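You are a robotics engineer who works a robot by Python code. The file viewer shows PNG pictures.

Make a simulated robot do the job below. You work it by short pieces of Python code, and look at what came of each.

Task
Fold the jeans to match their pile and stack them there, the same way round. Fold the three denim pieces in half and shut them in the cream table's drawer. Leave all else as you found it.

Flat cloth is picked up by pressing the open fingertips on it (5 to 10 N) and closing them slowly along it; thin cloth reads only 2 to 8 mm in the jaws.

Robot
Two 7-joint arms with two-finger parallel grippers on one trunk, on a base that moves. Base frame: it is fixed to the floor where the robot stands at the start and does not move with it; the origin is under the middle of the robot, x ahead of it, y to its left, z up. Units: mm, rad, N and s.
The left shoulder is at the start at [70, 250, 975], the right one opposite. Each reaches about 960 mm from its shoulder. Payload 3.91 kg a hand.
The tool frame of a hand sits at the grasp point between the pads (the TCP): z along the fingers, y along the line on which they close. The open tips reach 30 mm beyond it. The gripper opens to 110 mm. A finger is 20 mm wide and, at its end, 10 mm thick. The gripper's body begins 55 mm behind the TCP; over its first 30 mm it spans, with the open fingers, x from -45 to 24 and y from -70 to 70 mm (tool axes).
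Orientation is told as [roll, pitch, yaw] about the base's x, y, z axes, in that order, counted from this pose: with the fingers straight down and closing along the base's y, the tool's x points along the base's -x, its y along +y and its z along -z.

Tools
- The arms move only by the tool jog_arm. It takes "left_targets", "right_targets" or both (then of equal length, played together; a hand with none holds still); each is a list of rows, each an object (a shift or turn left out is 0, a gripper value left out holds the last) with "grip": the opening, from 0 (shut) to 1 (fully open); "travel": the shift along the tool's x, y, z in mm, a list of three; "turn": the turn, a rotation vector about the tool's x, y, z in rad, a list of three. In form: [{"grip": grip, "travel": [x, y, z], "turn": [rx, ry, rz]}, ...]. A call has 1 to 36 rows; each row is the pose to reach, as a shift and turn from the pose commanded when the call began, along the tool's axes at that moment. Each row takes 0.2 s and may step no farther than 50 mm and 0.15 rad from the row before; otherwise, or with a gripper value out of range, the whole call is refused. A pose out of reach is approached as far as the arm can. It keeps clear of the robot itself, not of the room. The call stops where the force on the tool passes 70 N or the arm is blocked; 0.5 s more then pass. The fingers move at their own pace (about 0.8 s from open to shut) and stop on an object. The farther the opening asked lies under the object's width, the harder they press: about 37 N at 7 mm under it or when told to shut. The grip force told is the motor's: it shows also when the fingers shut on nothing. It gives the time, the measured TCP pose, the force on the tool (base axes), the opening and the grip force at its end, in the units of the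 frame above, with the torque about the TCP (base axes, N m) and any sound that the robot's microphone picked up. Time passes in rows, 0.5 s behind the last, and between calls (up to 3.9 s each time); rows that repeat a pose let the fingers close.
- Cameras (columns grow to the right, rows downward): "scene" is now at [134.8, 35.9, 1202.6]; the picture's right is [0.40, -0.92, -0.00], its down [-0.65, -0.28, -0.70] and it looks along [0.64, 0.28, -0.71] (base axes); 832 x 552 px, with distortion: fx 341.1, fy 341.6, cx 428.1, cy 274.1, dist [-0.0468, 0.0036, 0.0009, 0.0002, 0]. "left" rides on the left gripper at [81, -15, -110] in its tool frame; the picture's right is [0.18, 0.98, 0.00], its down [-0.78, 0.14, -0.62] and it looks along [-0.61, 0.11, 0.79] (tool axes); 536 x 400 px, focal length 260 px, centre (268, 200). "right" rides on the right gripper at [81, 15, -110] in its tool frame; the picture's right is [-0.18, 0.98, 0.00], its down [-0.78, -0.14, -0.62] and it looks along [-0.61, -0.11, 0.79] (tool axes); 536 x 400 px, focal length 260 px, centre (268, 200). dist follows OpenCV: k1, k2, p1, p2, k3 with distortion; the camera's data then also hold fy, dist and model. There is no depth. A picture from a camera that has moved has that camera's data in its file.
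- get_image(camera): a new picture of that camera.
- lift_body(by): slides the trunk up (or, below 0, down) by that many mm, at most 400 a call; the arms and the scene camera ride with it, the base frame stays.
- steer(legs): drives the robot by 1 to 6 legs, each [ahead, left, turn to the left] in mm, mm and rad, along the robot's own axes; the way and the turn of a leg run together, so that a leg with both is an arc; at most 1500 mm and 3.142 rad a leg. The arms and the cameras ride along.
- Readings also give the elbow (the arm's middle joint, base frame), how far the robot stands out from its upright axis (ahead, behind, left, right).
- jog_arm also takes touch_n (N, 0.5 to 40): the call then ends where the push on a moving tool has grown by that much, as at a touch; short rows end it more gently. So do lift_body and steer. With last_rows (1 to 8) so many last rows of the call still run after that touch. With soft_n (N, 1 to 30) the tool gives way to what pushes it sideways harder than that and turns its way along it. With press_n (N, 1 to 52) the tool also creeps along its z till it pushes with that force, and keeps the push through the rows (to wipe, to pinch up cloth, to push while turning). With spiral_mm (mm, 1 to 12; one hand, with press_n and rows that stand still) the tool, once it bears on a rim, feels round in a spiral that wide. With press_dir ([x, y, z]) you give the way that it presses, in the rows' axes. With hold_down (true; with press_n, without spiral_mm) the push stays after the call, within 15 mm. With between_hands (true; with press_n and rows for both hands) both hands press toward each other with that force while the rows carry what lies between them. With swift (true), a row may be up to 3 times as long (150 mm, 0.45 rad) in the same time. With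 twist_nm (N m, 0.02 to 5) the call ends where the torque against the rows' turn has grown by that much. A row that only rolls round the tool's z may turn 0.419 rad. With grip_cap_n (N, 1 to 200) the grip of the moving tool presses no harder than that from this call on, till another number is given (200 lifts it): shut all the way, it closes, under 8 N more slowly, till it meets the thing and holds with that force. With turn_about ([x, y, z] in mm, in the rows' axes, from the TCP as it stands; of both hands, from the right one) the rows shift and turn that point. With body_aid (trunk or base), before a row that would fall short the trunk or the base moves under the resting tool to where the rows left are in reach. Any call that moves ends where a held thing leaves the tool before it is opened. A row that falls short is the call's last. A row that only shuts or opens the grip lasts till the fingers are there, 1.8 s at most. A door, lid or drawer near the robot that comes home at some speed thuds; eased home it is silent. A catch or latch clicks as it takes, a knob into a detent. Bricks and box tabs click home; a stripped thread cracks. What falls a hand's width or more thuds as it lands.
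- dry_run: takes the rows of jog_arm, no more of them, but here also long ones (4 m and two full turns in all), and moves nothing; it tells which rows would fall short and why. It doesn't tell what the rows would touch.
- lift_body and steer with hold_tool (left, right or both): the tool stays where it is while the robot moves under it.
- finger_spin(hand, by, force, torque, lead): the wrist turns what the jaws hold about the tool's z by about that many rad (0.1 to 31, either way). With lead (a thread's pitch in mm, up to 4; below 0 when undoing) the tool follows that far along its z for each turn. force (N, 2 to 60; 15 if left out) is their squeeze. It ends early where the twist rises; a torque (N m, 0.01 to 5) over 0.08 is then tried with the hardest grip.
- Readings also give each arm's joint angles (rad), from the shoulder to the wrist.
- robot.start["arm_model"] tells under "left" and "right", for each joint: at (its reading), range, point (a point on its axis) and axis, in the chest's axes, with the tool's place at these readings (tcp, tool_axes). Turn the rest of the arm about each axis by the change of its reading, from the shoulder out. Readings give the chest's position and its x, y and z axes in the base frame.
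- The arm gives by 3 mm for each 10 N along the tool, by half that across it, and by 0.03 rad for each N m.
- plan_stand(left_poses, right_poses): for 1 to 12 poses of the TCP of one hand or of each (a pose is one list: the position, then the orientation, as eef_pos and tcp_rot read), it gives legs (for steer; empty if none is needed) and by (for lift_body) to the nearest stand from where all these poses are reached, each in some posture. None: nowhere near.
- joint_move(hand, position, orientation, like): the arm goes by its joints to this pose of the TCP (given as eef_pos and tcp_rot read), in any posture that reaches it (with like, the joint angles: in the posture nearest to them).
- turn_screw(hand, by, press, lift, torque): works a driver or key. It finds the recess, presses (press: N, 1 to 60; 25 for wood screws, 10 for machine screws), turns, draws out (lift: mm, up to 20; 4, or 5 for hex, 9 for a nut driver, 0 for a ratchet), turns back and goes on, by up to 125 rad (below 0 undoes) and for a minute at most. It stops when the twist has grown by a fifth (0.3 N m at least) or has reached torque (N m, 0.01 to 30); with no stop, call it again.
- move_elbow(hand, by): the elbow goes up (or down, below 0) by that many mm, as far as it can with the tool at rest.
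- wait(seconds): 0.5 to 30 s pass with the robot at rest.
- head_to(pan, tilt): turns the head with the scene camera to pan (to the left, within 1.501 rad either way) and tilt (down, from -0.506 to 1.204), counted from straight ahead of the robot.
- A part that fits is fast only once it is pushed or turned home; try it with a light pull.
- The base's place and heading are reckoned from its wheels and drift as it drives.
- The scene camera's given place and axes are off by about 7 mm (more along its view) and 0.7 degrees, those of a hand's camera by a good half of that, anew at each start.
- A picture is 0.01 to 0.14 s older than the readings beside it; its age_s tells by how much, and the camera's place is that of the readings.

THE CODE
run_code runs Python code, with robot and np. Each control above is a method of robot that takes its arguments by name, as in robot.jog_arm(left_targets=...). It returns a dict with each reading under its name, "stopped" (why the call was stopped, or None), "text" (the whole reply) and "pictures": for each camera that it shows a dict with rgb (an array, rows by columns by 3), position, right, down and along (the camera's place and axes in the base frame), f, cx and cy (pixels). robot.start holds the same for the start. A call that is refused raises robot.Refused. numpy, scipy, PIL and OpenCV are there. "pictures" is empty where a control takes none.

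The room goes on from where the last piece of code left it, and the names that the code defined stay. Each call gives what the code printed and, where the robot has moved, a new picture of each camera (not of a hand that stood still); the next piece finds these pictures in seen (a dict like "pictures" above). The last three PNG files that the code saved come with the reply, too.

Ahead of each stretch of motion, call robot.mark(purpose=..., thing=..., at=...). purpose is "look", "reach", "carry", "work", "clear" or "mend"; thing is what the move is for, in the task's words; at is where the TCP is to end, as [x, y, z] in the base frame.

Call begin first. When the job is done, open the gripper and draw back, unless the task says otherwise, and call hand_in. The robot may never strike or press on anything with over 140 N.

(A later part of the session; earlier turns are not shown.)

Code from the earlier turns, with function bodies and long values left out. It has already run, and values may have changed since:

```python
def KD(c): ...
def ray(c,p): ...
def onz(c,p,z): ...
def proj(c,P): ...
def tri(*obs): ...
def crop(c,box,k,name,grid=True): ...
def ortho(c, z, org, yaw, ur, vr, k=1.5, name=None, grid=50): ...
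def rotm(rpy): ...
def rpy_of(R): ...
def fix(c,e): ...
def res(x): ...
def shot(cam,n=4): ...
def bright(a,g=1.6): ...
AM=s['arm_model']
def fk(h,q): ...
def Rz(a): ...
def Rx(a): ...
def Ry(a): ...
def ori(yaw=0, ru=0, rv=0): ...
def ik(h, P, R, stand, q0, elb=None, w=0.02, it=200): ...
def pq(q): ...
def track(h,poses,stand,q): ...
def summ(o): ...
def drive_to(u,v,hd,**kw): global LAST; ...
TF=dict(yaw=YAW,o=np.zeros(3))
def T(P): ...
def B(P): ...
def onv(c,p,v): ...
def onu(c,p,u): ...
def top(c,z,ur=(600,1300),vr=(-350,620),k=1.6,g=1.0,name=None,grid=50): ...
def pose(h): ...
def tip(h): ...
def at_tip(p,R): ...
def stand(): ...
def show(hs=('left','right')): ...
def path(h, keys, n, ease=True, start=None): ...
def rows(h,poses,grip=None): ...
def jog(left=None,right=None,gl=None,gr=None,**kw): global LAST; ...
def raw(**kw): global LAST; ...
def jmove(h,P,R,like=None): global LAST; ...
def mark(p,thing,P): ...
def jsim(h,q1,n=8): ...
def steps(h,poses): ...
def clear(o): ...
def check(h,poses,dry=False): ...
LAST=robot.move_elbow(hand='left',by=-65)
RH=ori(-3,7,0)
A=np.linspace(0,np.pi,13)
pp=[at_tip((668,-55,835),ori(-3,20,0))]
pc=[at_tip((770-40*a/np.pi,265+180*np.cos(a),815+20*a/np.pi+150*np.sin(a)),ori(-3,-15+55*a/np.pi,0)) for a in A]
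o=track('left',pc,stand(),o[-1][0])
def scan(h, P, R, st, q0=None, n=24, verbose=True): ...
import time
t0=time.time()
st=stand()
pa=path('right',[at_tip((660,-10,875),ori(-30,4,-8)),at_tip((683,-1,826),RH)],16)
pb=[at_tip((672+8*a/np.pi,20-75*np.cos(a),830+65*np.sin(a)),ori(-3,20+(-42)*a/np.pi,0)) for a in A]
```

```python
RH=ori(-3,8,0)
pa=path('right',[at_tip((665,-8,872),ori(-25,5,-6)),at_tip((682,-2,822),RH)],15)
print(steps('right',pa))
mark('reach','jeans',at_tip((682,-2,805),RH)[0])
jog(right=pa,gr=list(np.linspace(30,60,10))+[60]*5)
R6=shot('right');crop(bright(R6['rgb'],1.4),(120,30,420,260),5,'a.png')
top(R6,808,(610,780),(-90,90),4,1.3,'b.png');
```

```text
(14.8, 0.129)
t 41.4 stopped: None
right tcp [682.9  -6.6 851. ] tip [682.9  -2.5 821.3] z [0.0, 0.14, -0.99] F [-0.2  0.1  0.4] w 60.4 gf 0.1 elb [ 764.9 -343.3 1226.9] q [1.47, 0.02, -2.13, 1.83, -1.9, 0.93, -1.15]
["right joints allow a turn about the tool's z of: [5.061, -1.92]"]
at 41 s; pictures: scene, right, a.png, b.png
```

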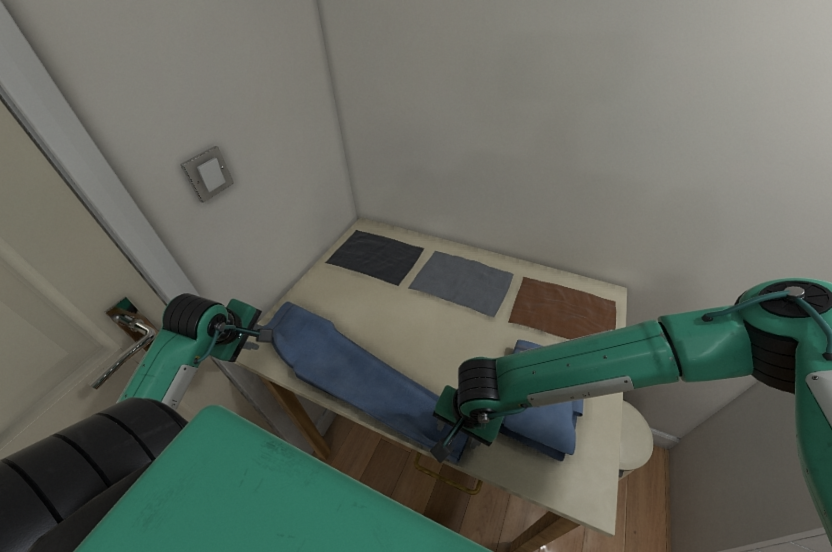

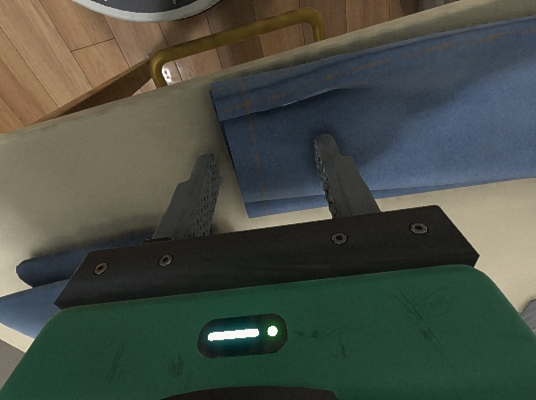

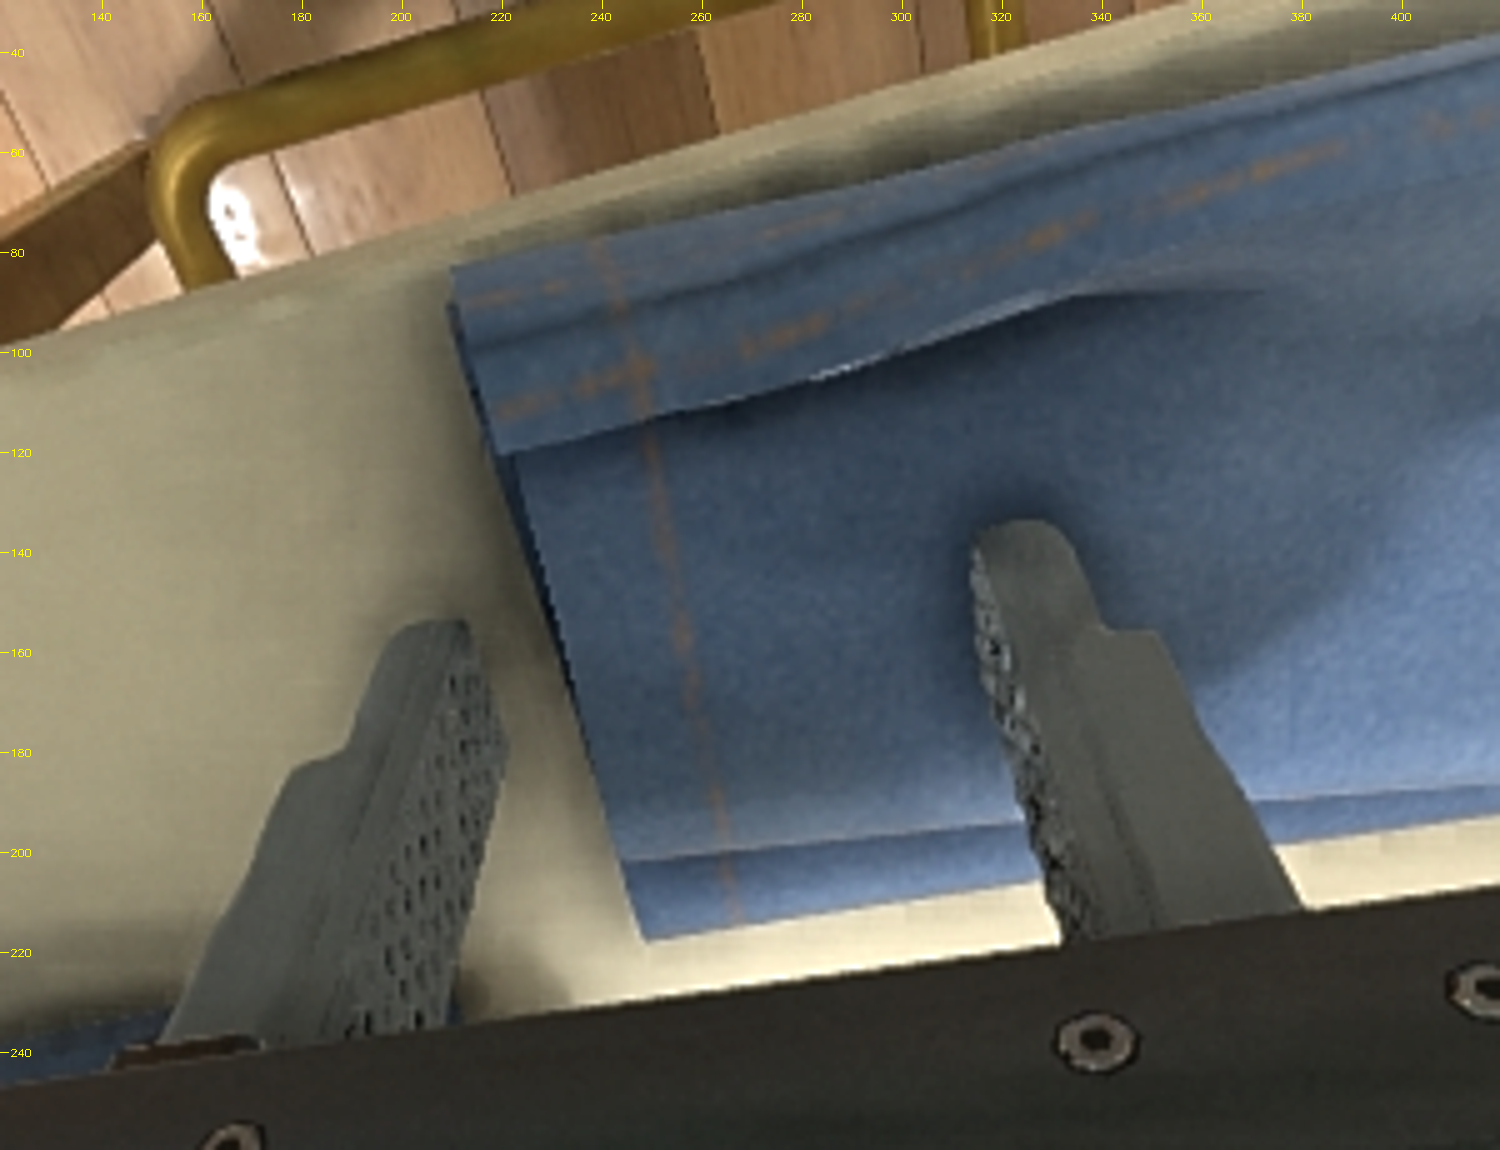

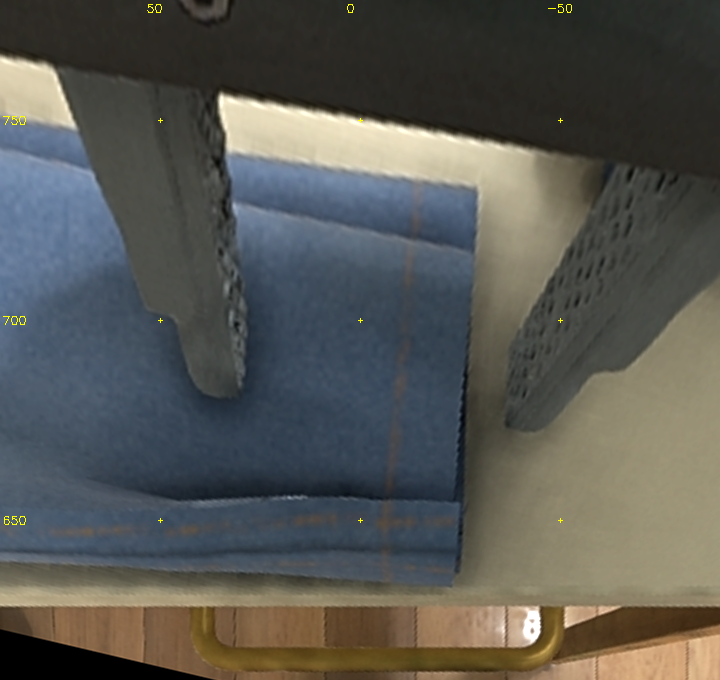

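```python
raw(right_targets=[{}]*7,press_n=8)
print(Rz(-TF['yaw'])@np.array(LAST['right_ft_torque'])*1000)
R6=shot('right');crop(bright(R6['rgb'],1.4),(120,30,420,260),5,'a.png')
```

```text
t 43.0 stopped: None
right tcp [682.2  -4.7 836.8] tip [682.3  -0.8 807.1] z [0.0, 0.13, -0.99] F [-0.4 -1.5  8.6] w 60.4 gf 0.2 elb [ 763.7 -337.5 1216.1] q [1.45, 0.01, -2.15, 1.8, -1.92, 0.92, -1.15]
["right joints allow a turn about the tool's z of: [5.061, -1.92]"]
[-325.6  -29.4   20. ]
at 43 s; pictures: scene, right, a.png
```

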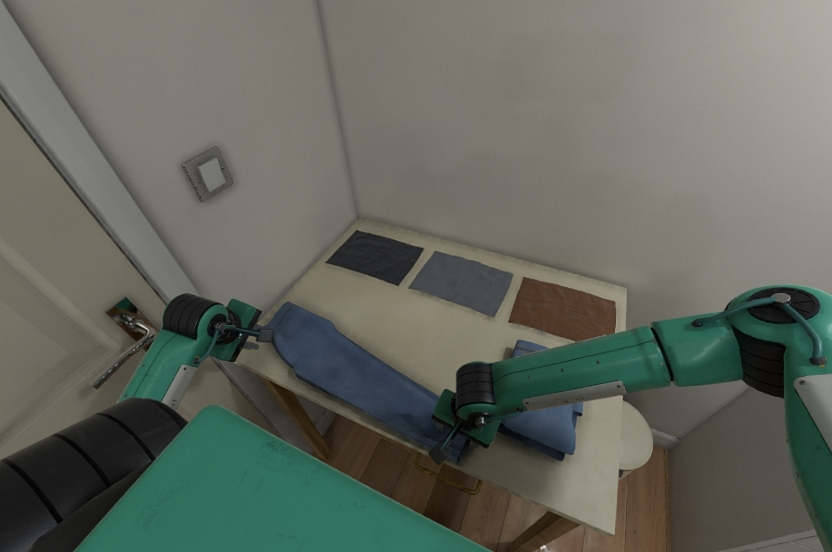

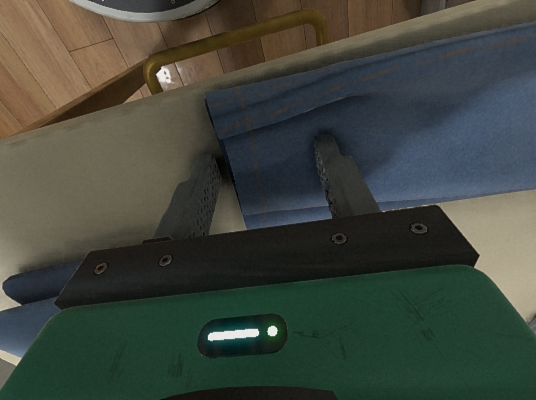

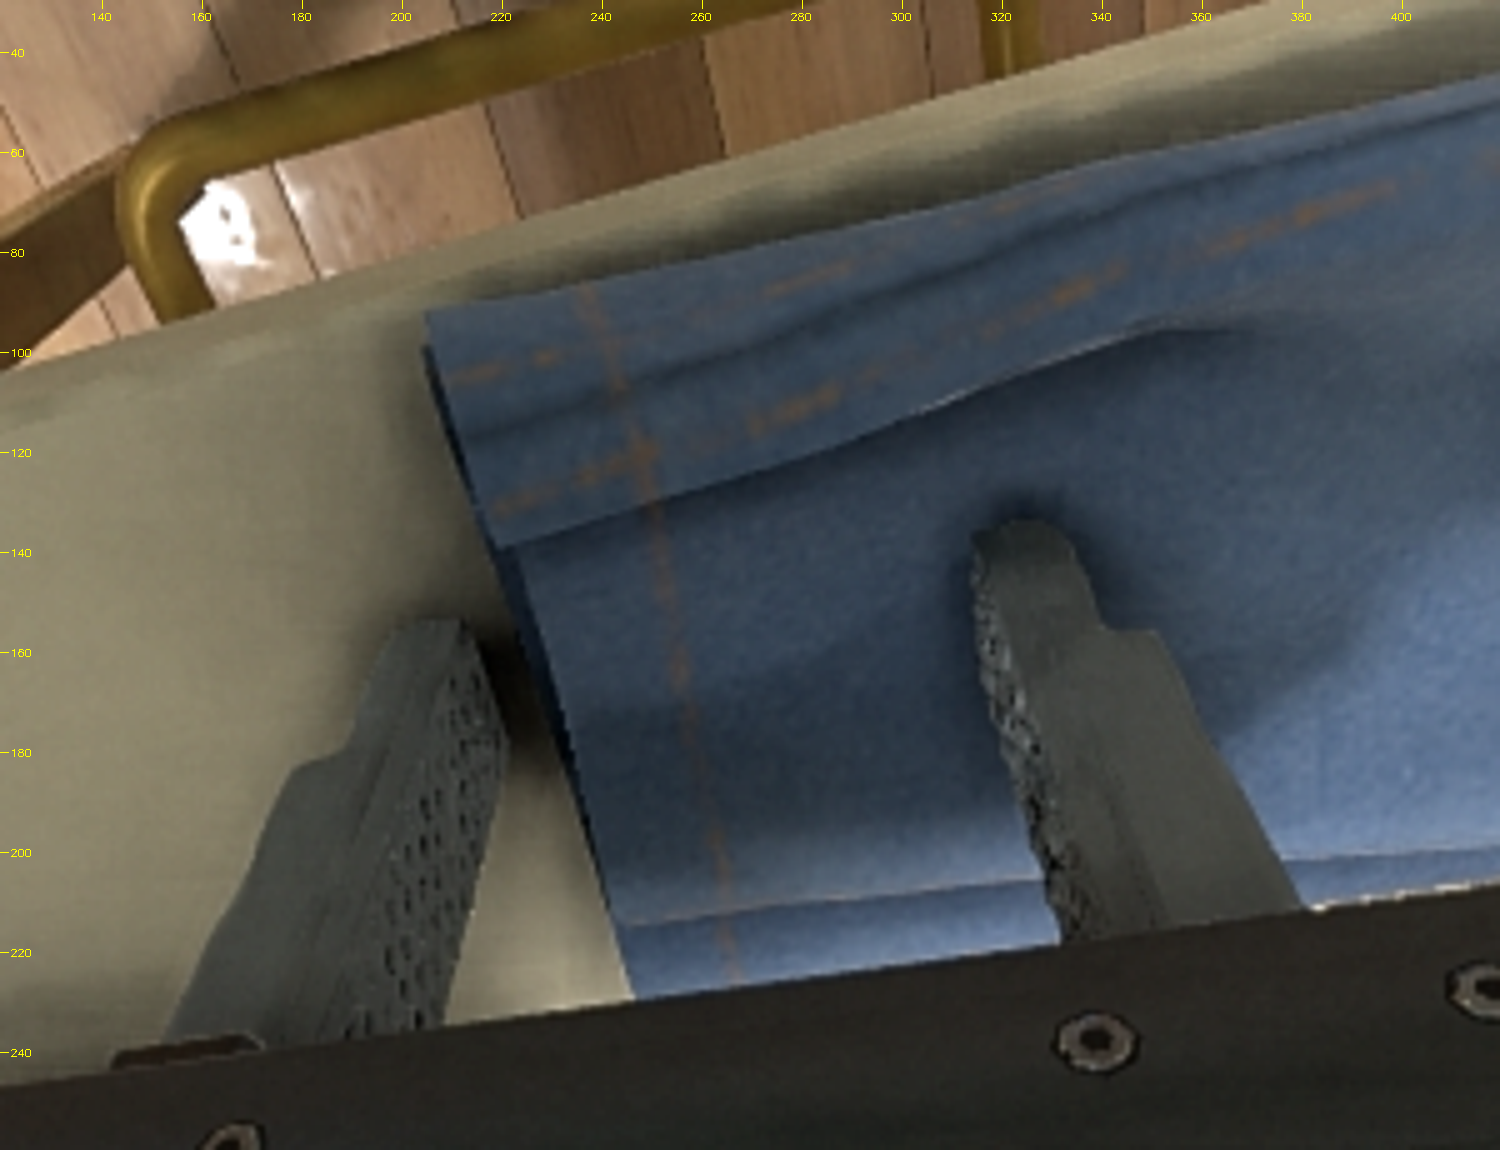

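```python
P,R=pose('right');R2_=ori(-3,2,0)
ps=path('right',[(P+[0,1,0],R2_)],3);ps+= [ps[-1]]*3
mark('work','jeans',P)
jog(right=ps,press_n=8)
print(Rz(-TF['yaw'])@np.array(LAST['right_ft_torque'])*1000)
```

```text
t 44.4 stopped: None
right tcp [682.1  -2.1 835.2] tip [682.2  -0.6 805.2] z [0.0, 0.05, -1.0] F [ 0.9 -0.3  7.6] w 60.4 gf 0.2 elb [ 763.7 -318.5 1219.9] q [1.46, -0.04, -2.15, 1.76, -1.85, 0.99, -1.18]
["right joints allow a turn about the tool's z of: [4.887, -1.745]"]
[265.7 -24.6 -30. ]
at 44 s; pictures: scene, right
```

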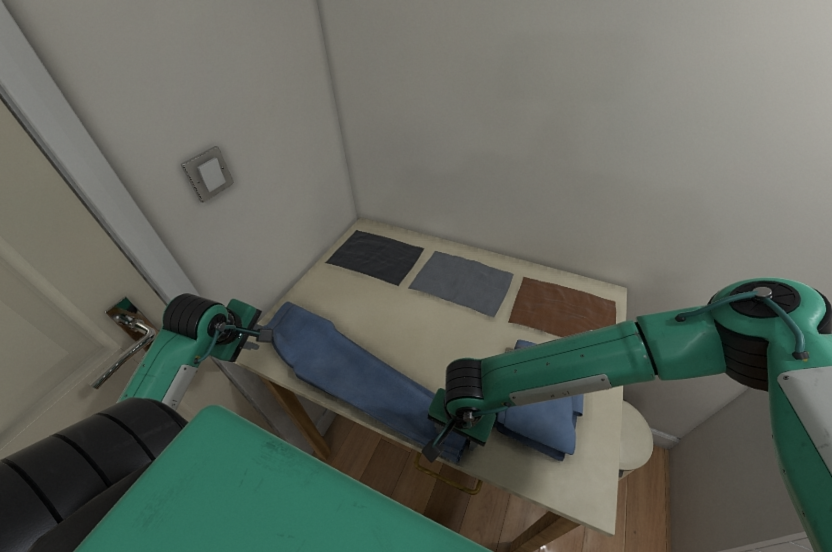

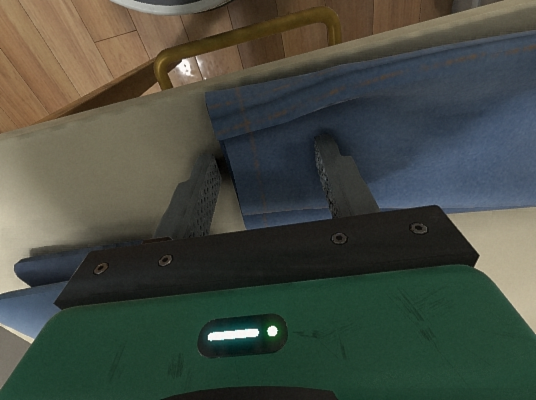

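```python
raw(right_targets=[dict(grip=x/110) for x in (50,40,30,20,0,0)],press_n=8)
R6=shot('right');crop(bright(R6['rgb'],1.4),(120,30,420,260),5,'a.png')
S6=shot('scene');top(S6,810,(600,1000),(-150,620),2.0,1.7,'b.png');
```

```text
t 47.1 stopped: None
right tcp [681.9  -2.6 836.8] tip [681.8  -1.2 806.8] z [-0.0, 0.05, -1.0] F [-0.3 -0.1  8.4] w 9.0 gf 36.9 elb [ 763.7 -318.5 1219.9] q [1.46, -0.04, -2.15, 1.76, -1.84, 0.99, -1.19]
["right joints allow a turn about the tool's z of: [4.887, -1.745]"]
at 47 s; pictures: scene, right, a.png, b.png
```

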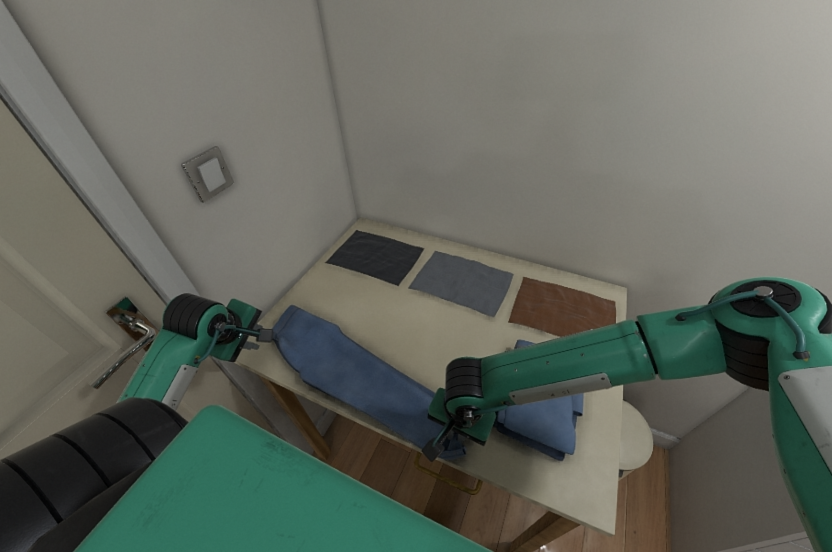

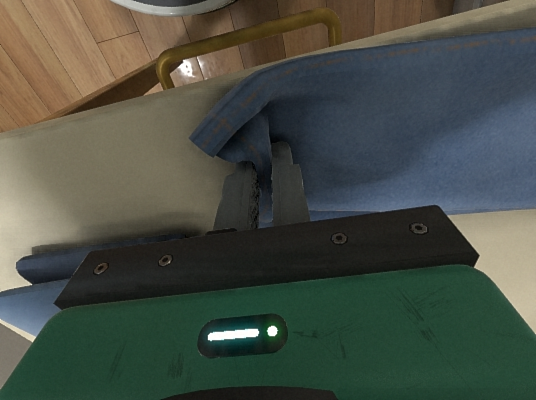

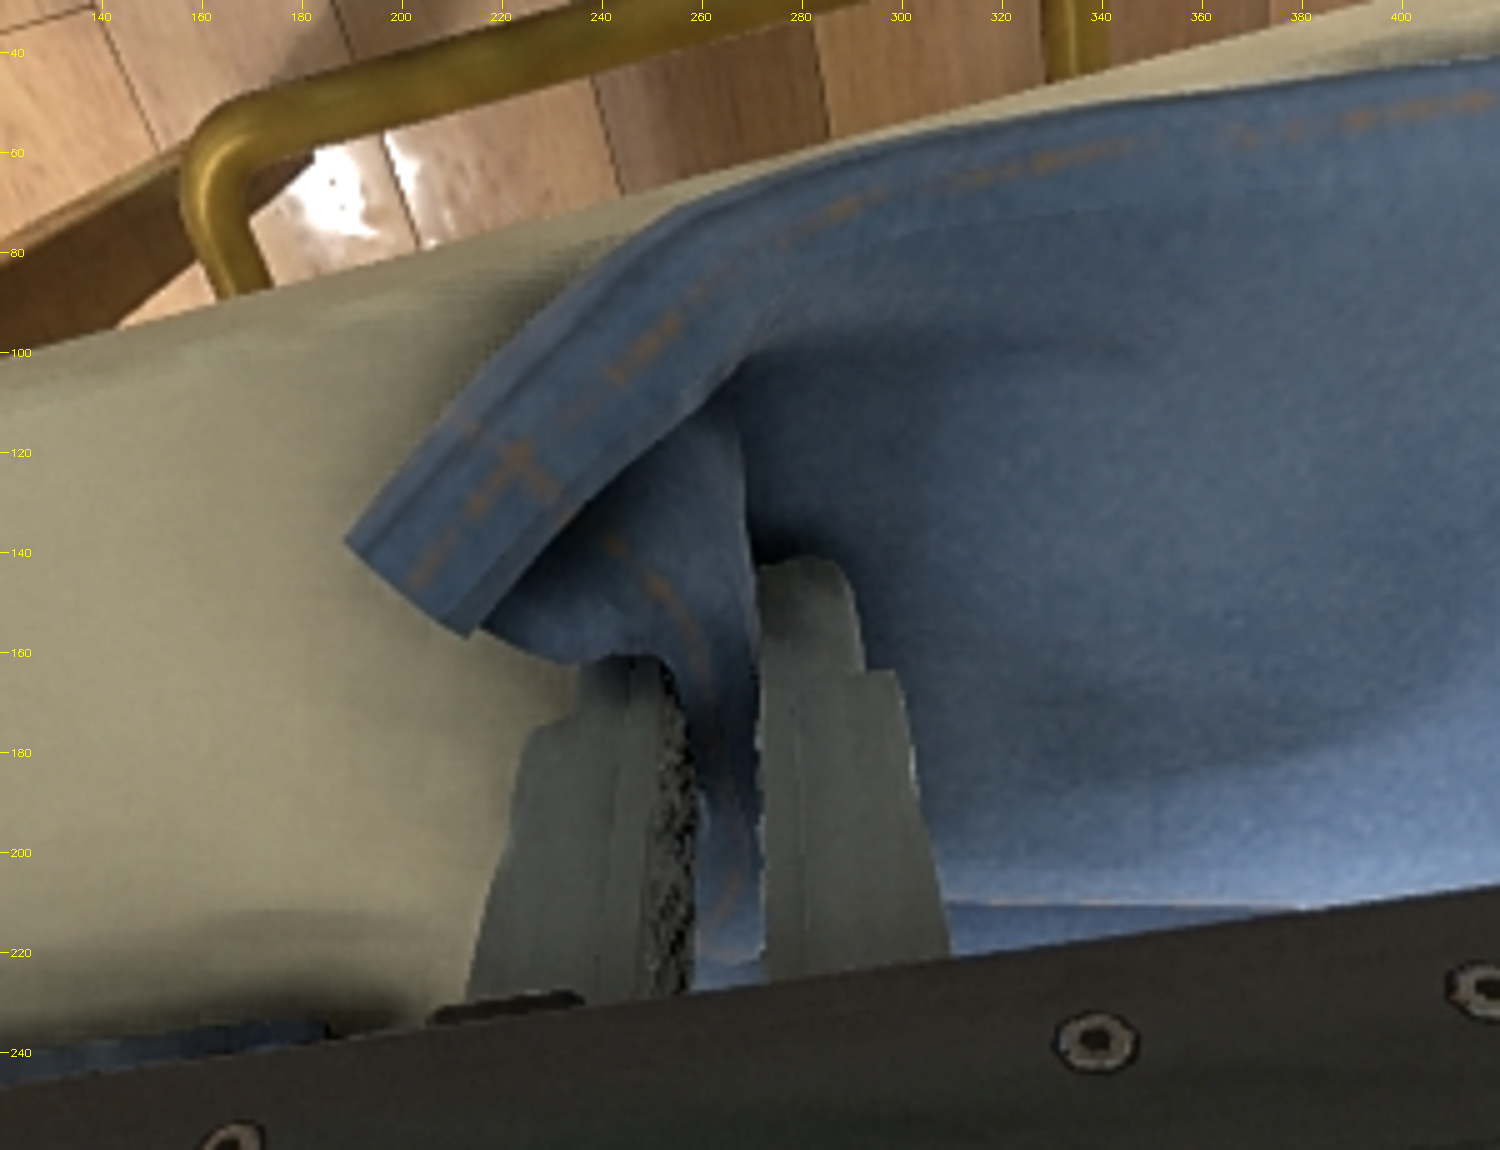

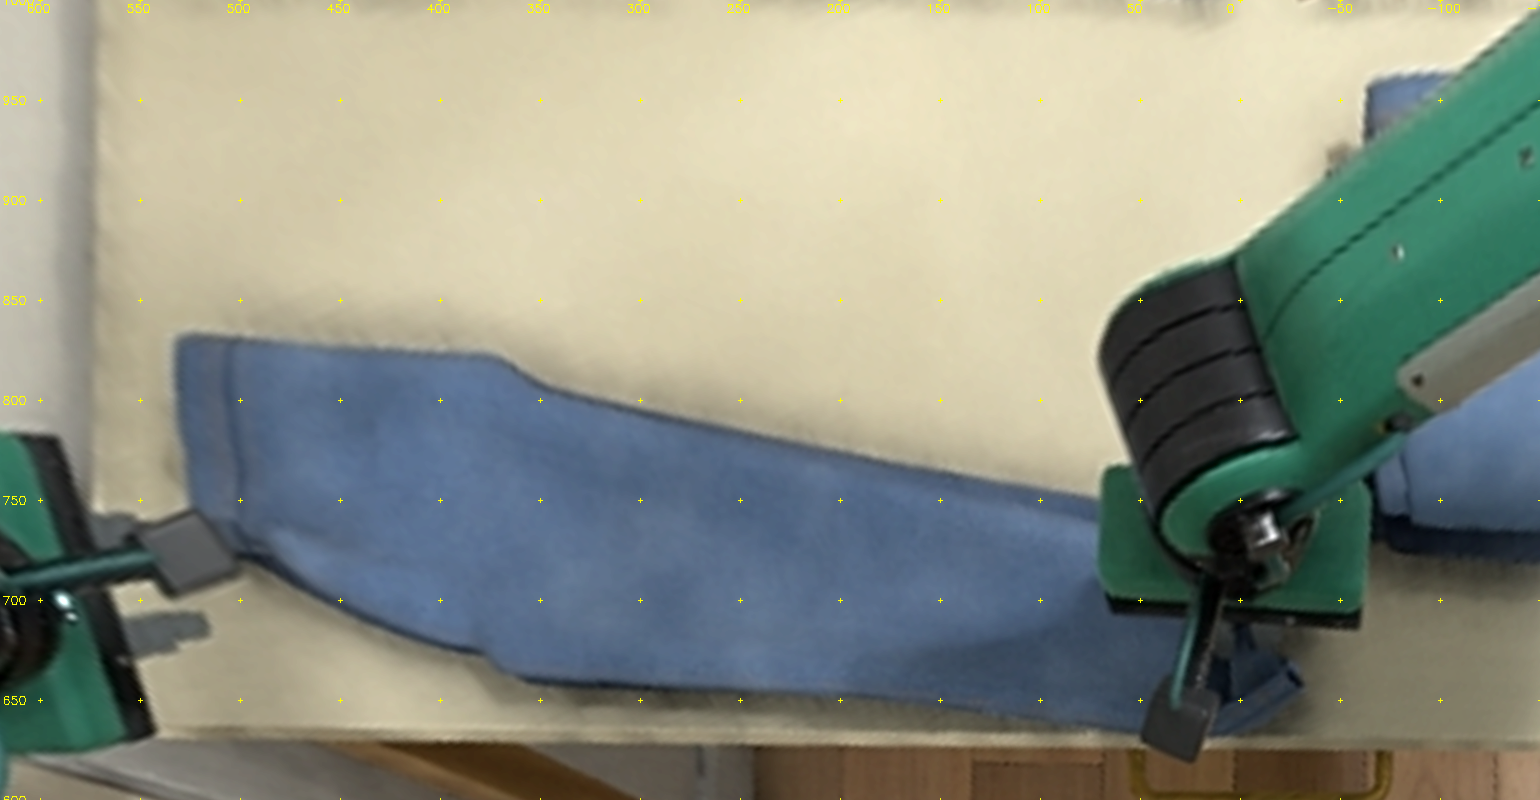

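```python
ps=path('right',[at_tip((676,-25,835),ori(-3,12,0)),at_tip((664,-98,858),ori(-3,22,0))],10)
check('right',ps)
mark('work','jeans',ps[-1][0])
jog(right=ps)
R6=shot('right');crop(bright(R6['rgb'],1.4),(120,0,536,260),4,'a.png')
S6=shot('scene');top(S6,810,(580,1000),(-250,620),1.8,1.7,'b.png');
```

```text
right (14.9, 0.052) elb v -498..-330 z 1228..1245 u 735..764 err 0.0 marg 0.35 q0 [1.47, -0.01, -2.14, 1.8, -1.85, 0.97, -1.19] q1 [1.51, 0.42, -2.17, 2.16, -2.15, 0.73, -1.15] handle 534 wall 453 table 191 | 
t 49.5 stopped: None
right tcp [ 663.9 -109.5  883.5] tip [664.  -98.6 855.6] z [0.0, 0.37, -0.93] F [ 0.3  0.9 -0.3] w 8.6 gf 37.0 elb [ 736.6 -499.2 1234.9] q [1.49, 0.42, -2.17, 2.16, -2.18, 0.75, -1.13]
["right joints allow a turn about the tool's z of: [5.411, -2.443]"]
at 50 s; pictures: scene, right, a.png, b.png
```

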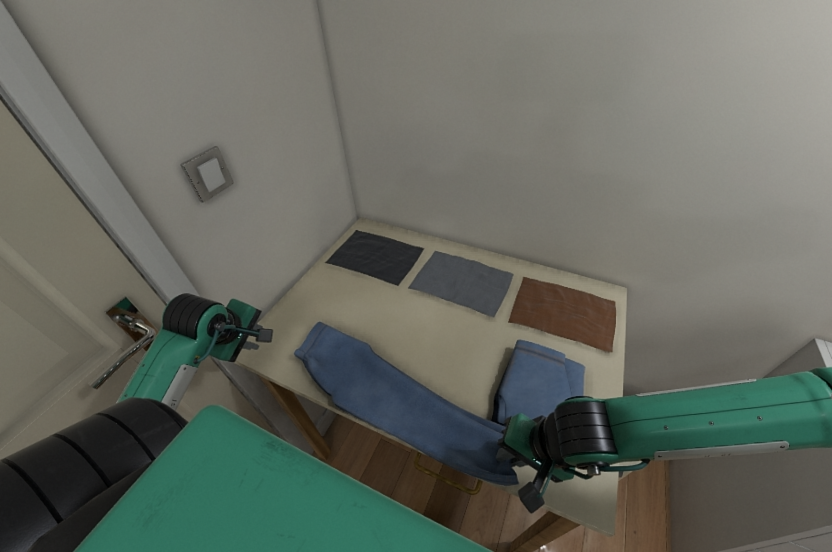

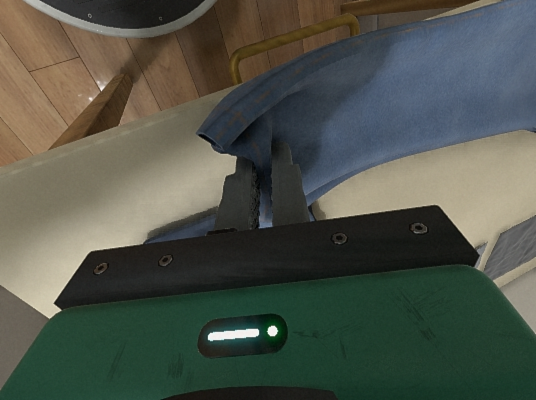

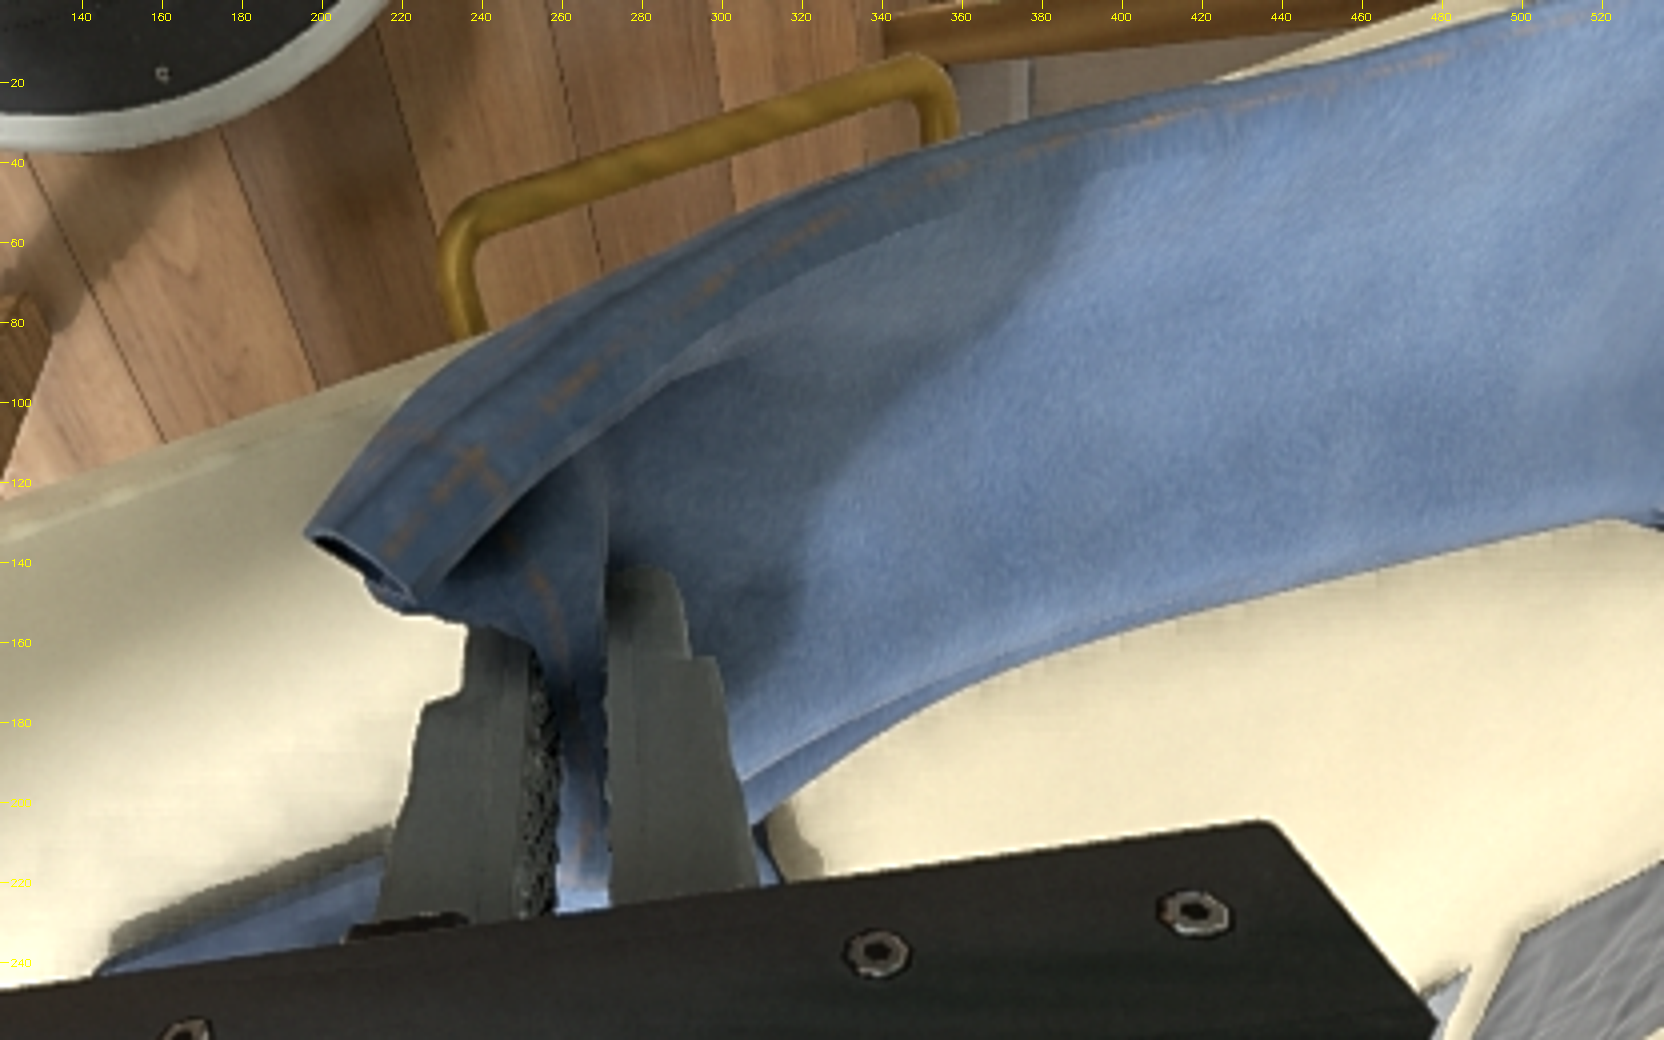

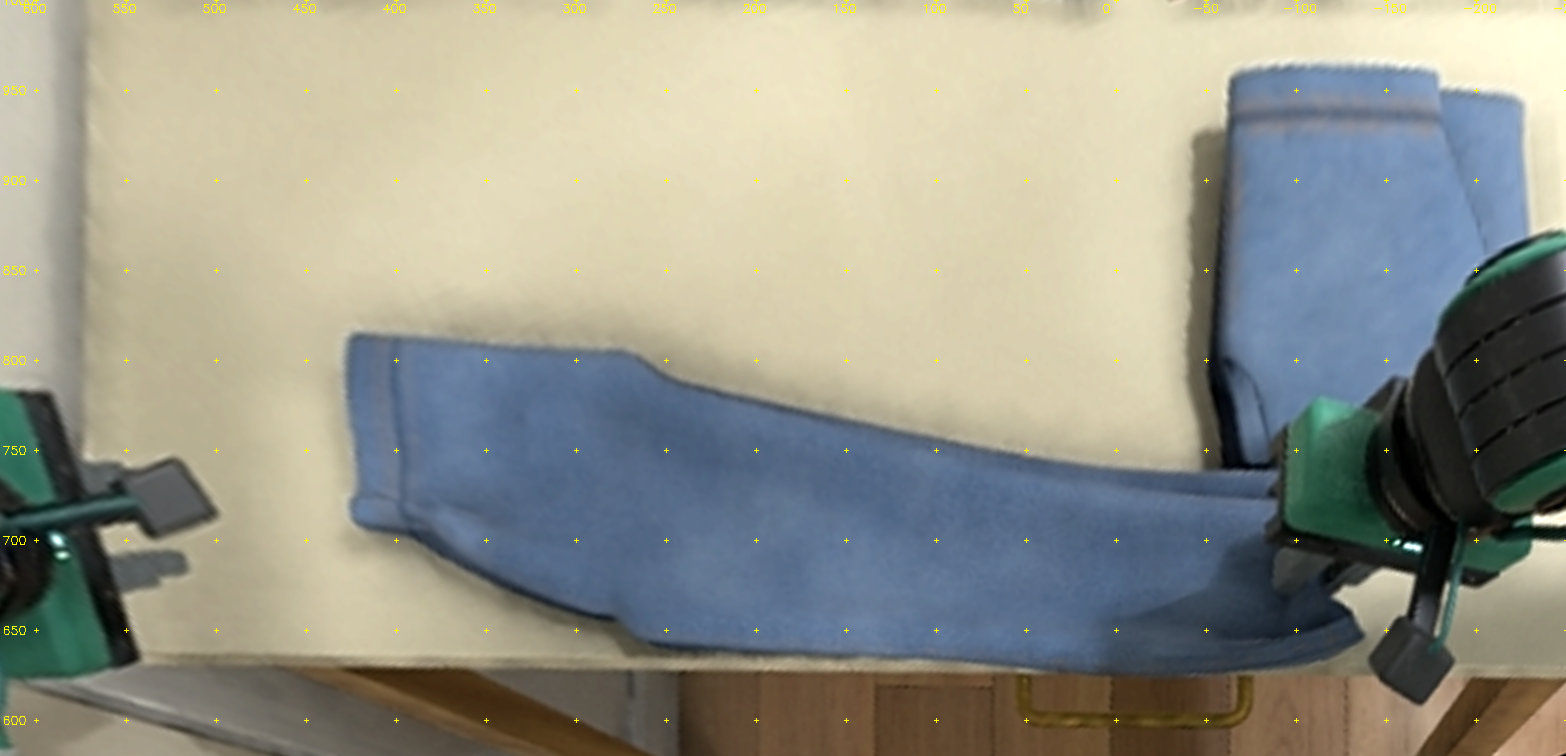

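```python
ps=path('right',[at_tip((668,-65,885),ori(-3,12,0)),at_tip((674,-12,897),ori(-3,-2,0)),at_tip((680,38,875),ori(-3,-16,0)),at_tip((683,64,836),ori(-3,-25,0))],14)
check('right',ps)
d=robot.dry_run(right_targets=rows('right',ps))['text'];print(d)
if d.startswith('every'):
    mark('work','jeans',ps[-1][0])
    jog(right=ps)
    R6=shot('right');crop(bright(R6['rgb'],1.4),(40,0,456,260),4,'a.png')
    S6=shot('scene');top(S6,815,(580,1000),(-250,620),1.8,1.7,'b.png');
```

```text
right (20.6, 0.079) elb v -484..-178 z 1194..1297 u 720..767 err 0.0 marg 0.00 q0 [1.53, 0.38, -2.16, 2.15, -2.11, 0.78, -1.14] q1 [1.36, -0.4, -2.04, 1.29, -1.58, 1.58, -1.36] handle 361 wall 383 table 193 | 
every row is in reach
t 52.7 stopped: None
right tcp [682.1  77.3 863.6] tip [682.1  64.7 836.4] z [0.0, -0.42, -0.91] F [-0.3 -0.3  0. ] w 8.4 gf 37.3 elb [ 721.4 -187.7 1176.2] q [1.32, -0.38, -2.0, 1.3, -1.65, 1.62, -1.35]
["right joints allow a turn about the tool's z of: [4.363, -1.571]"]
at 53 s; pictures: scene, right, a.png, b.png
```

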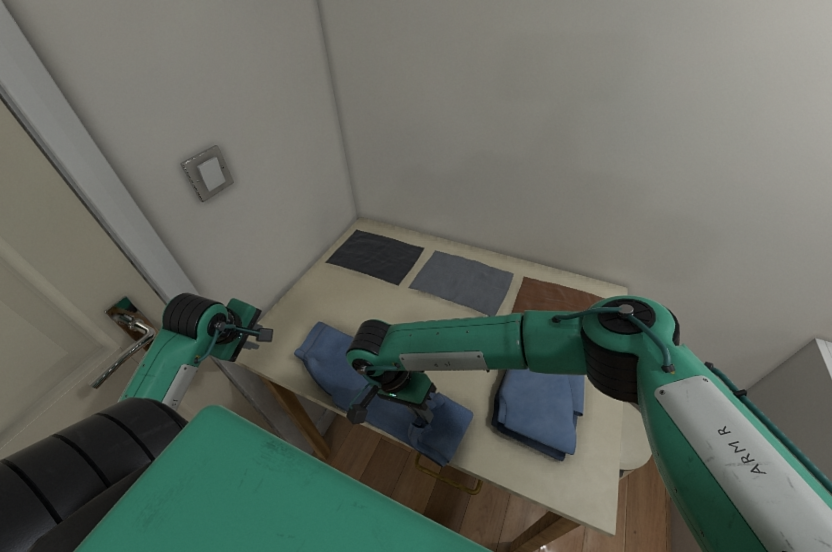

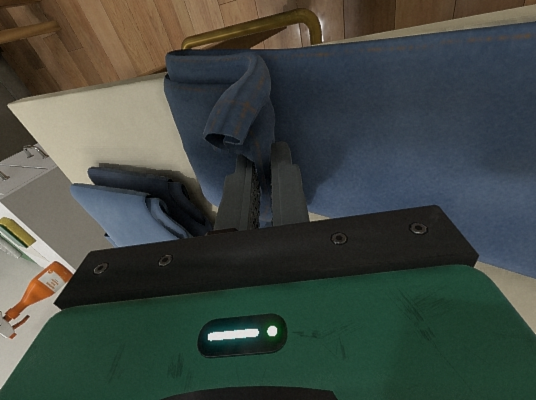

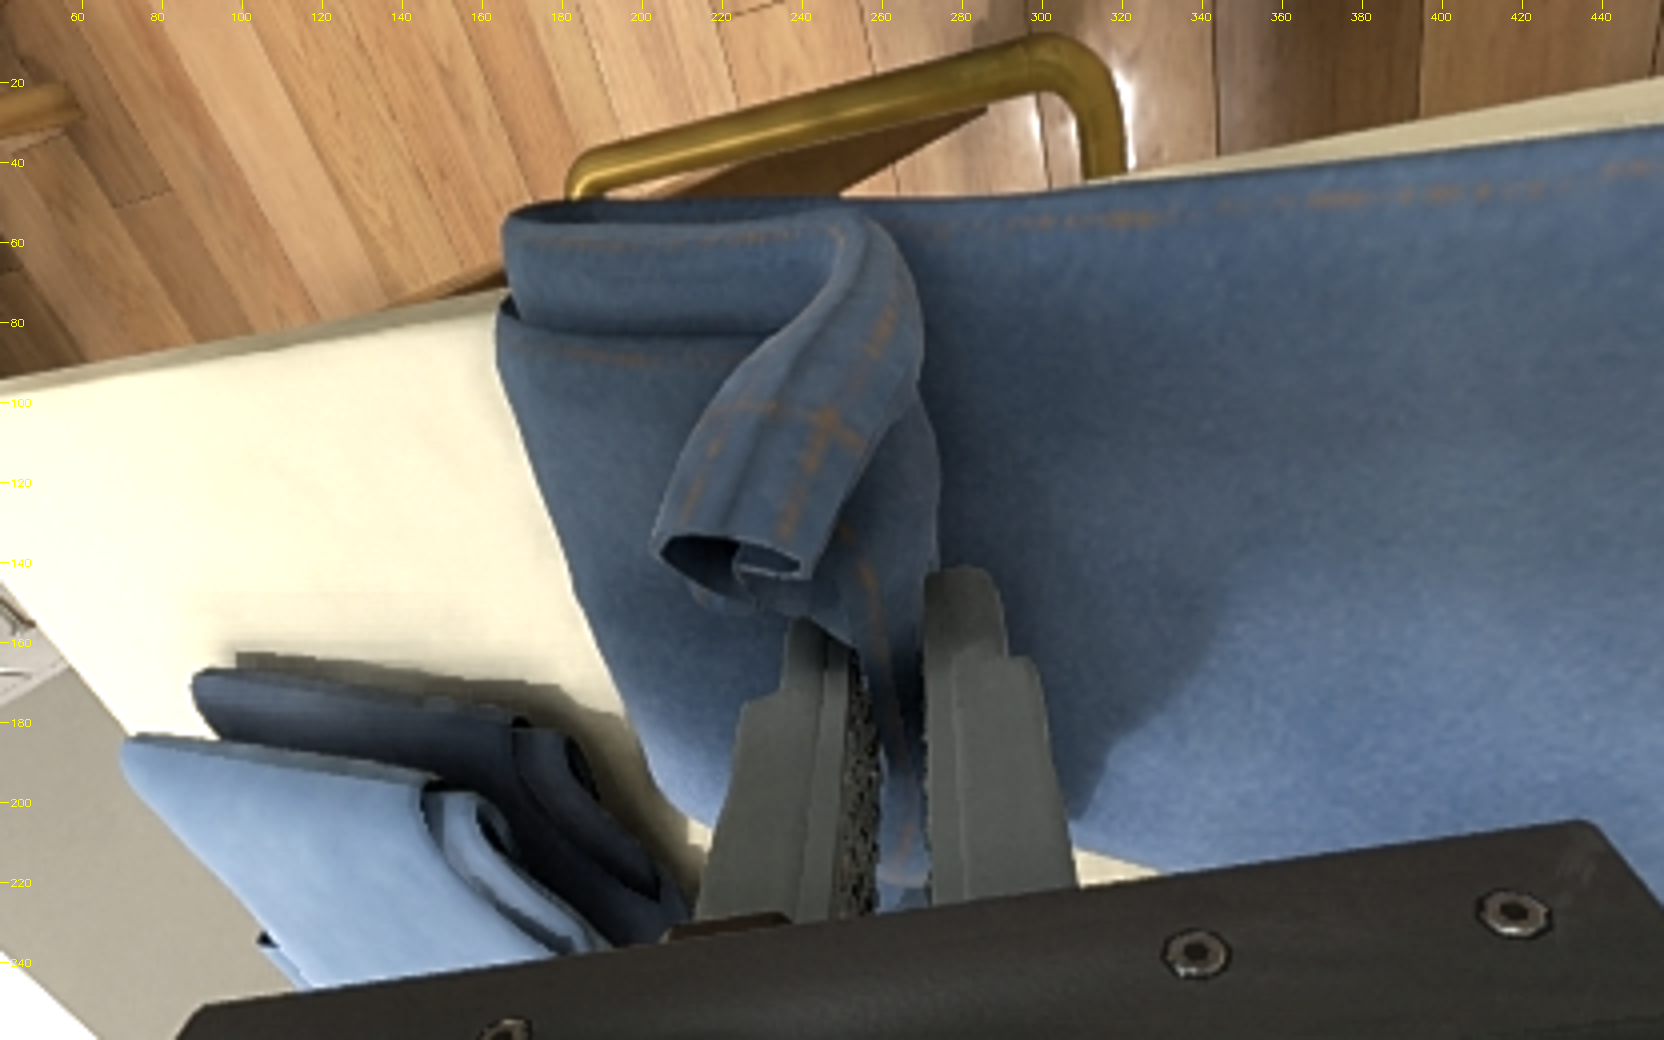

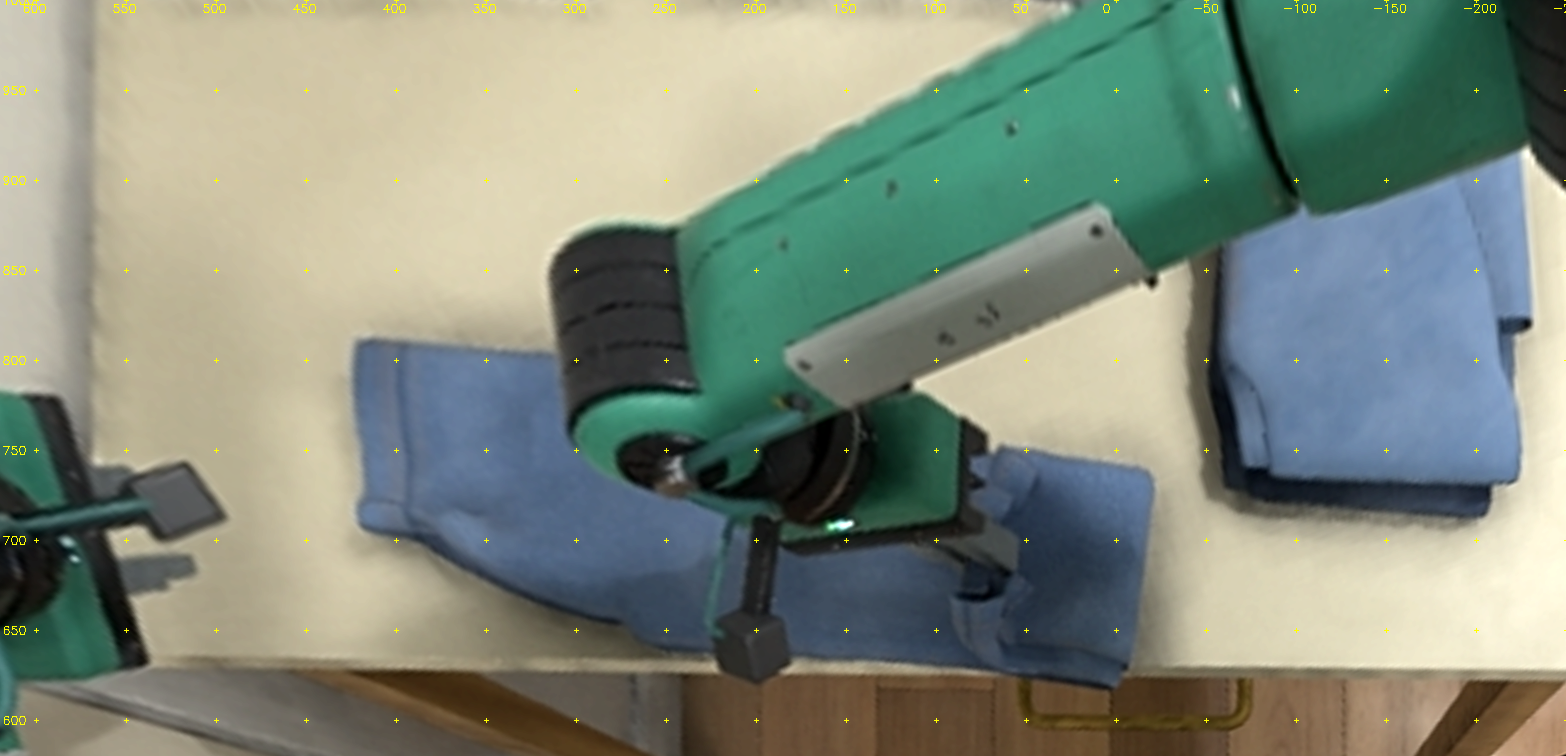

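```python
ps=path('right',[at_tip((682,66,830),ori(-3,-22,0))],2);ps+=[ps[-1]]
jog(right=ps,gr=[None,None,28])
ps=path('right',[at_tip((680,80,827),ori(-3,-14,0)),at_tip((678,135,826),ori(-3,0,0)),at_tip((675,135,860),ori(-3,5,0)),at_tip((672,70,930),ori(-3,5,0))],16)
check('right',ps)
mark('clear','jeans',ps[-1][0])
jog(right=ps)
R6=shot('right');crop(bright(R6['rgb'],1.4),(100,0,456,230),4,'a.png')
S6=shot('scene');top(S6,815,(580,1000),(-250,620),1.8,1.7,'b.png');
```

```text
t 58.5 stopped: None
right tcp [682.9  77.1 857.6] tip [682.8  65.7 829.8] z [-0.0, -0.38, -0.93] F [-0.1 -0.3  0.1] w 28.4 gf 0.3 elb [ 723.2 -194.6 1173.1] q [1.31, -0.36, -1.99, 1.32, -1.67, 1.58, -1.35]
["right joints allow a turn about the tool's z of: [4.363, -1.571]"]
right (21.7, 0.069) elb v -303..-198 z 1161..1218 u 725..761 err 0.2 marg 0.06 q0 [1.32, -0.34, -1.98, 1.34, -1.67, 1.56, -1.35] q1 [1.43, -0.07, -1.78, 1.79, -1.77, 1.32, -1.21] handle 373 wall 395 table 193 | 
t 62.2 stopped: None
right tcp [671.8  66.4 960.1] tip [671.8  69.1 930.2] z [-0.0, 0.09, -1.0] F [ 0.1 -0.1  0.1] w 28.4 gf 0.1 elb [ 761.8 -305.4 1217.9] q [1.44, -0.07, -1.79, 1.8, -1.78, 1.31, -1.2]
["right joints allow a turn about the tool's z of: [4.538, -1.745]"]
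at 62 s; pictures: scene, right, a.png, b.png
```

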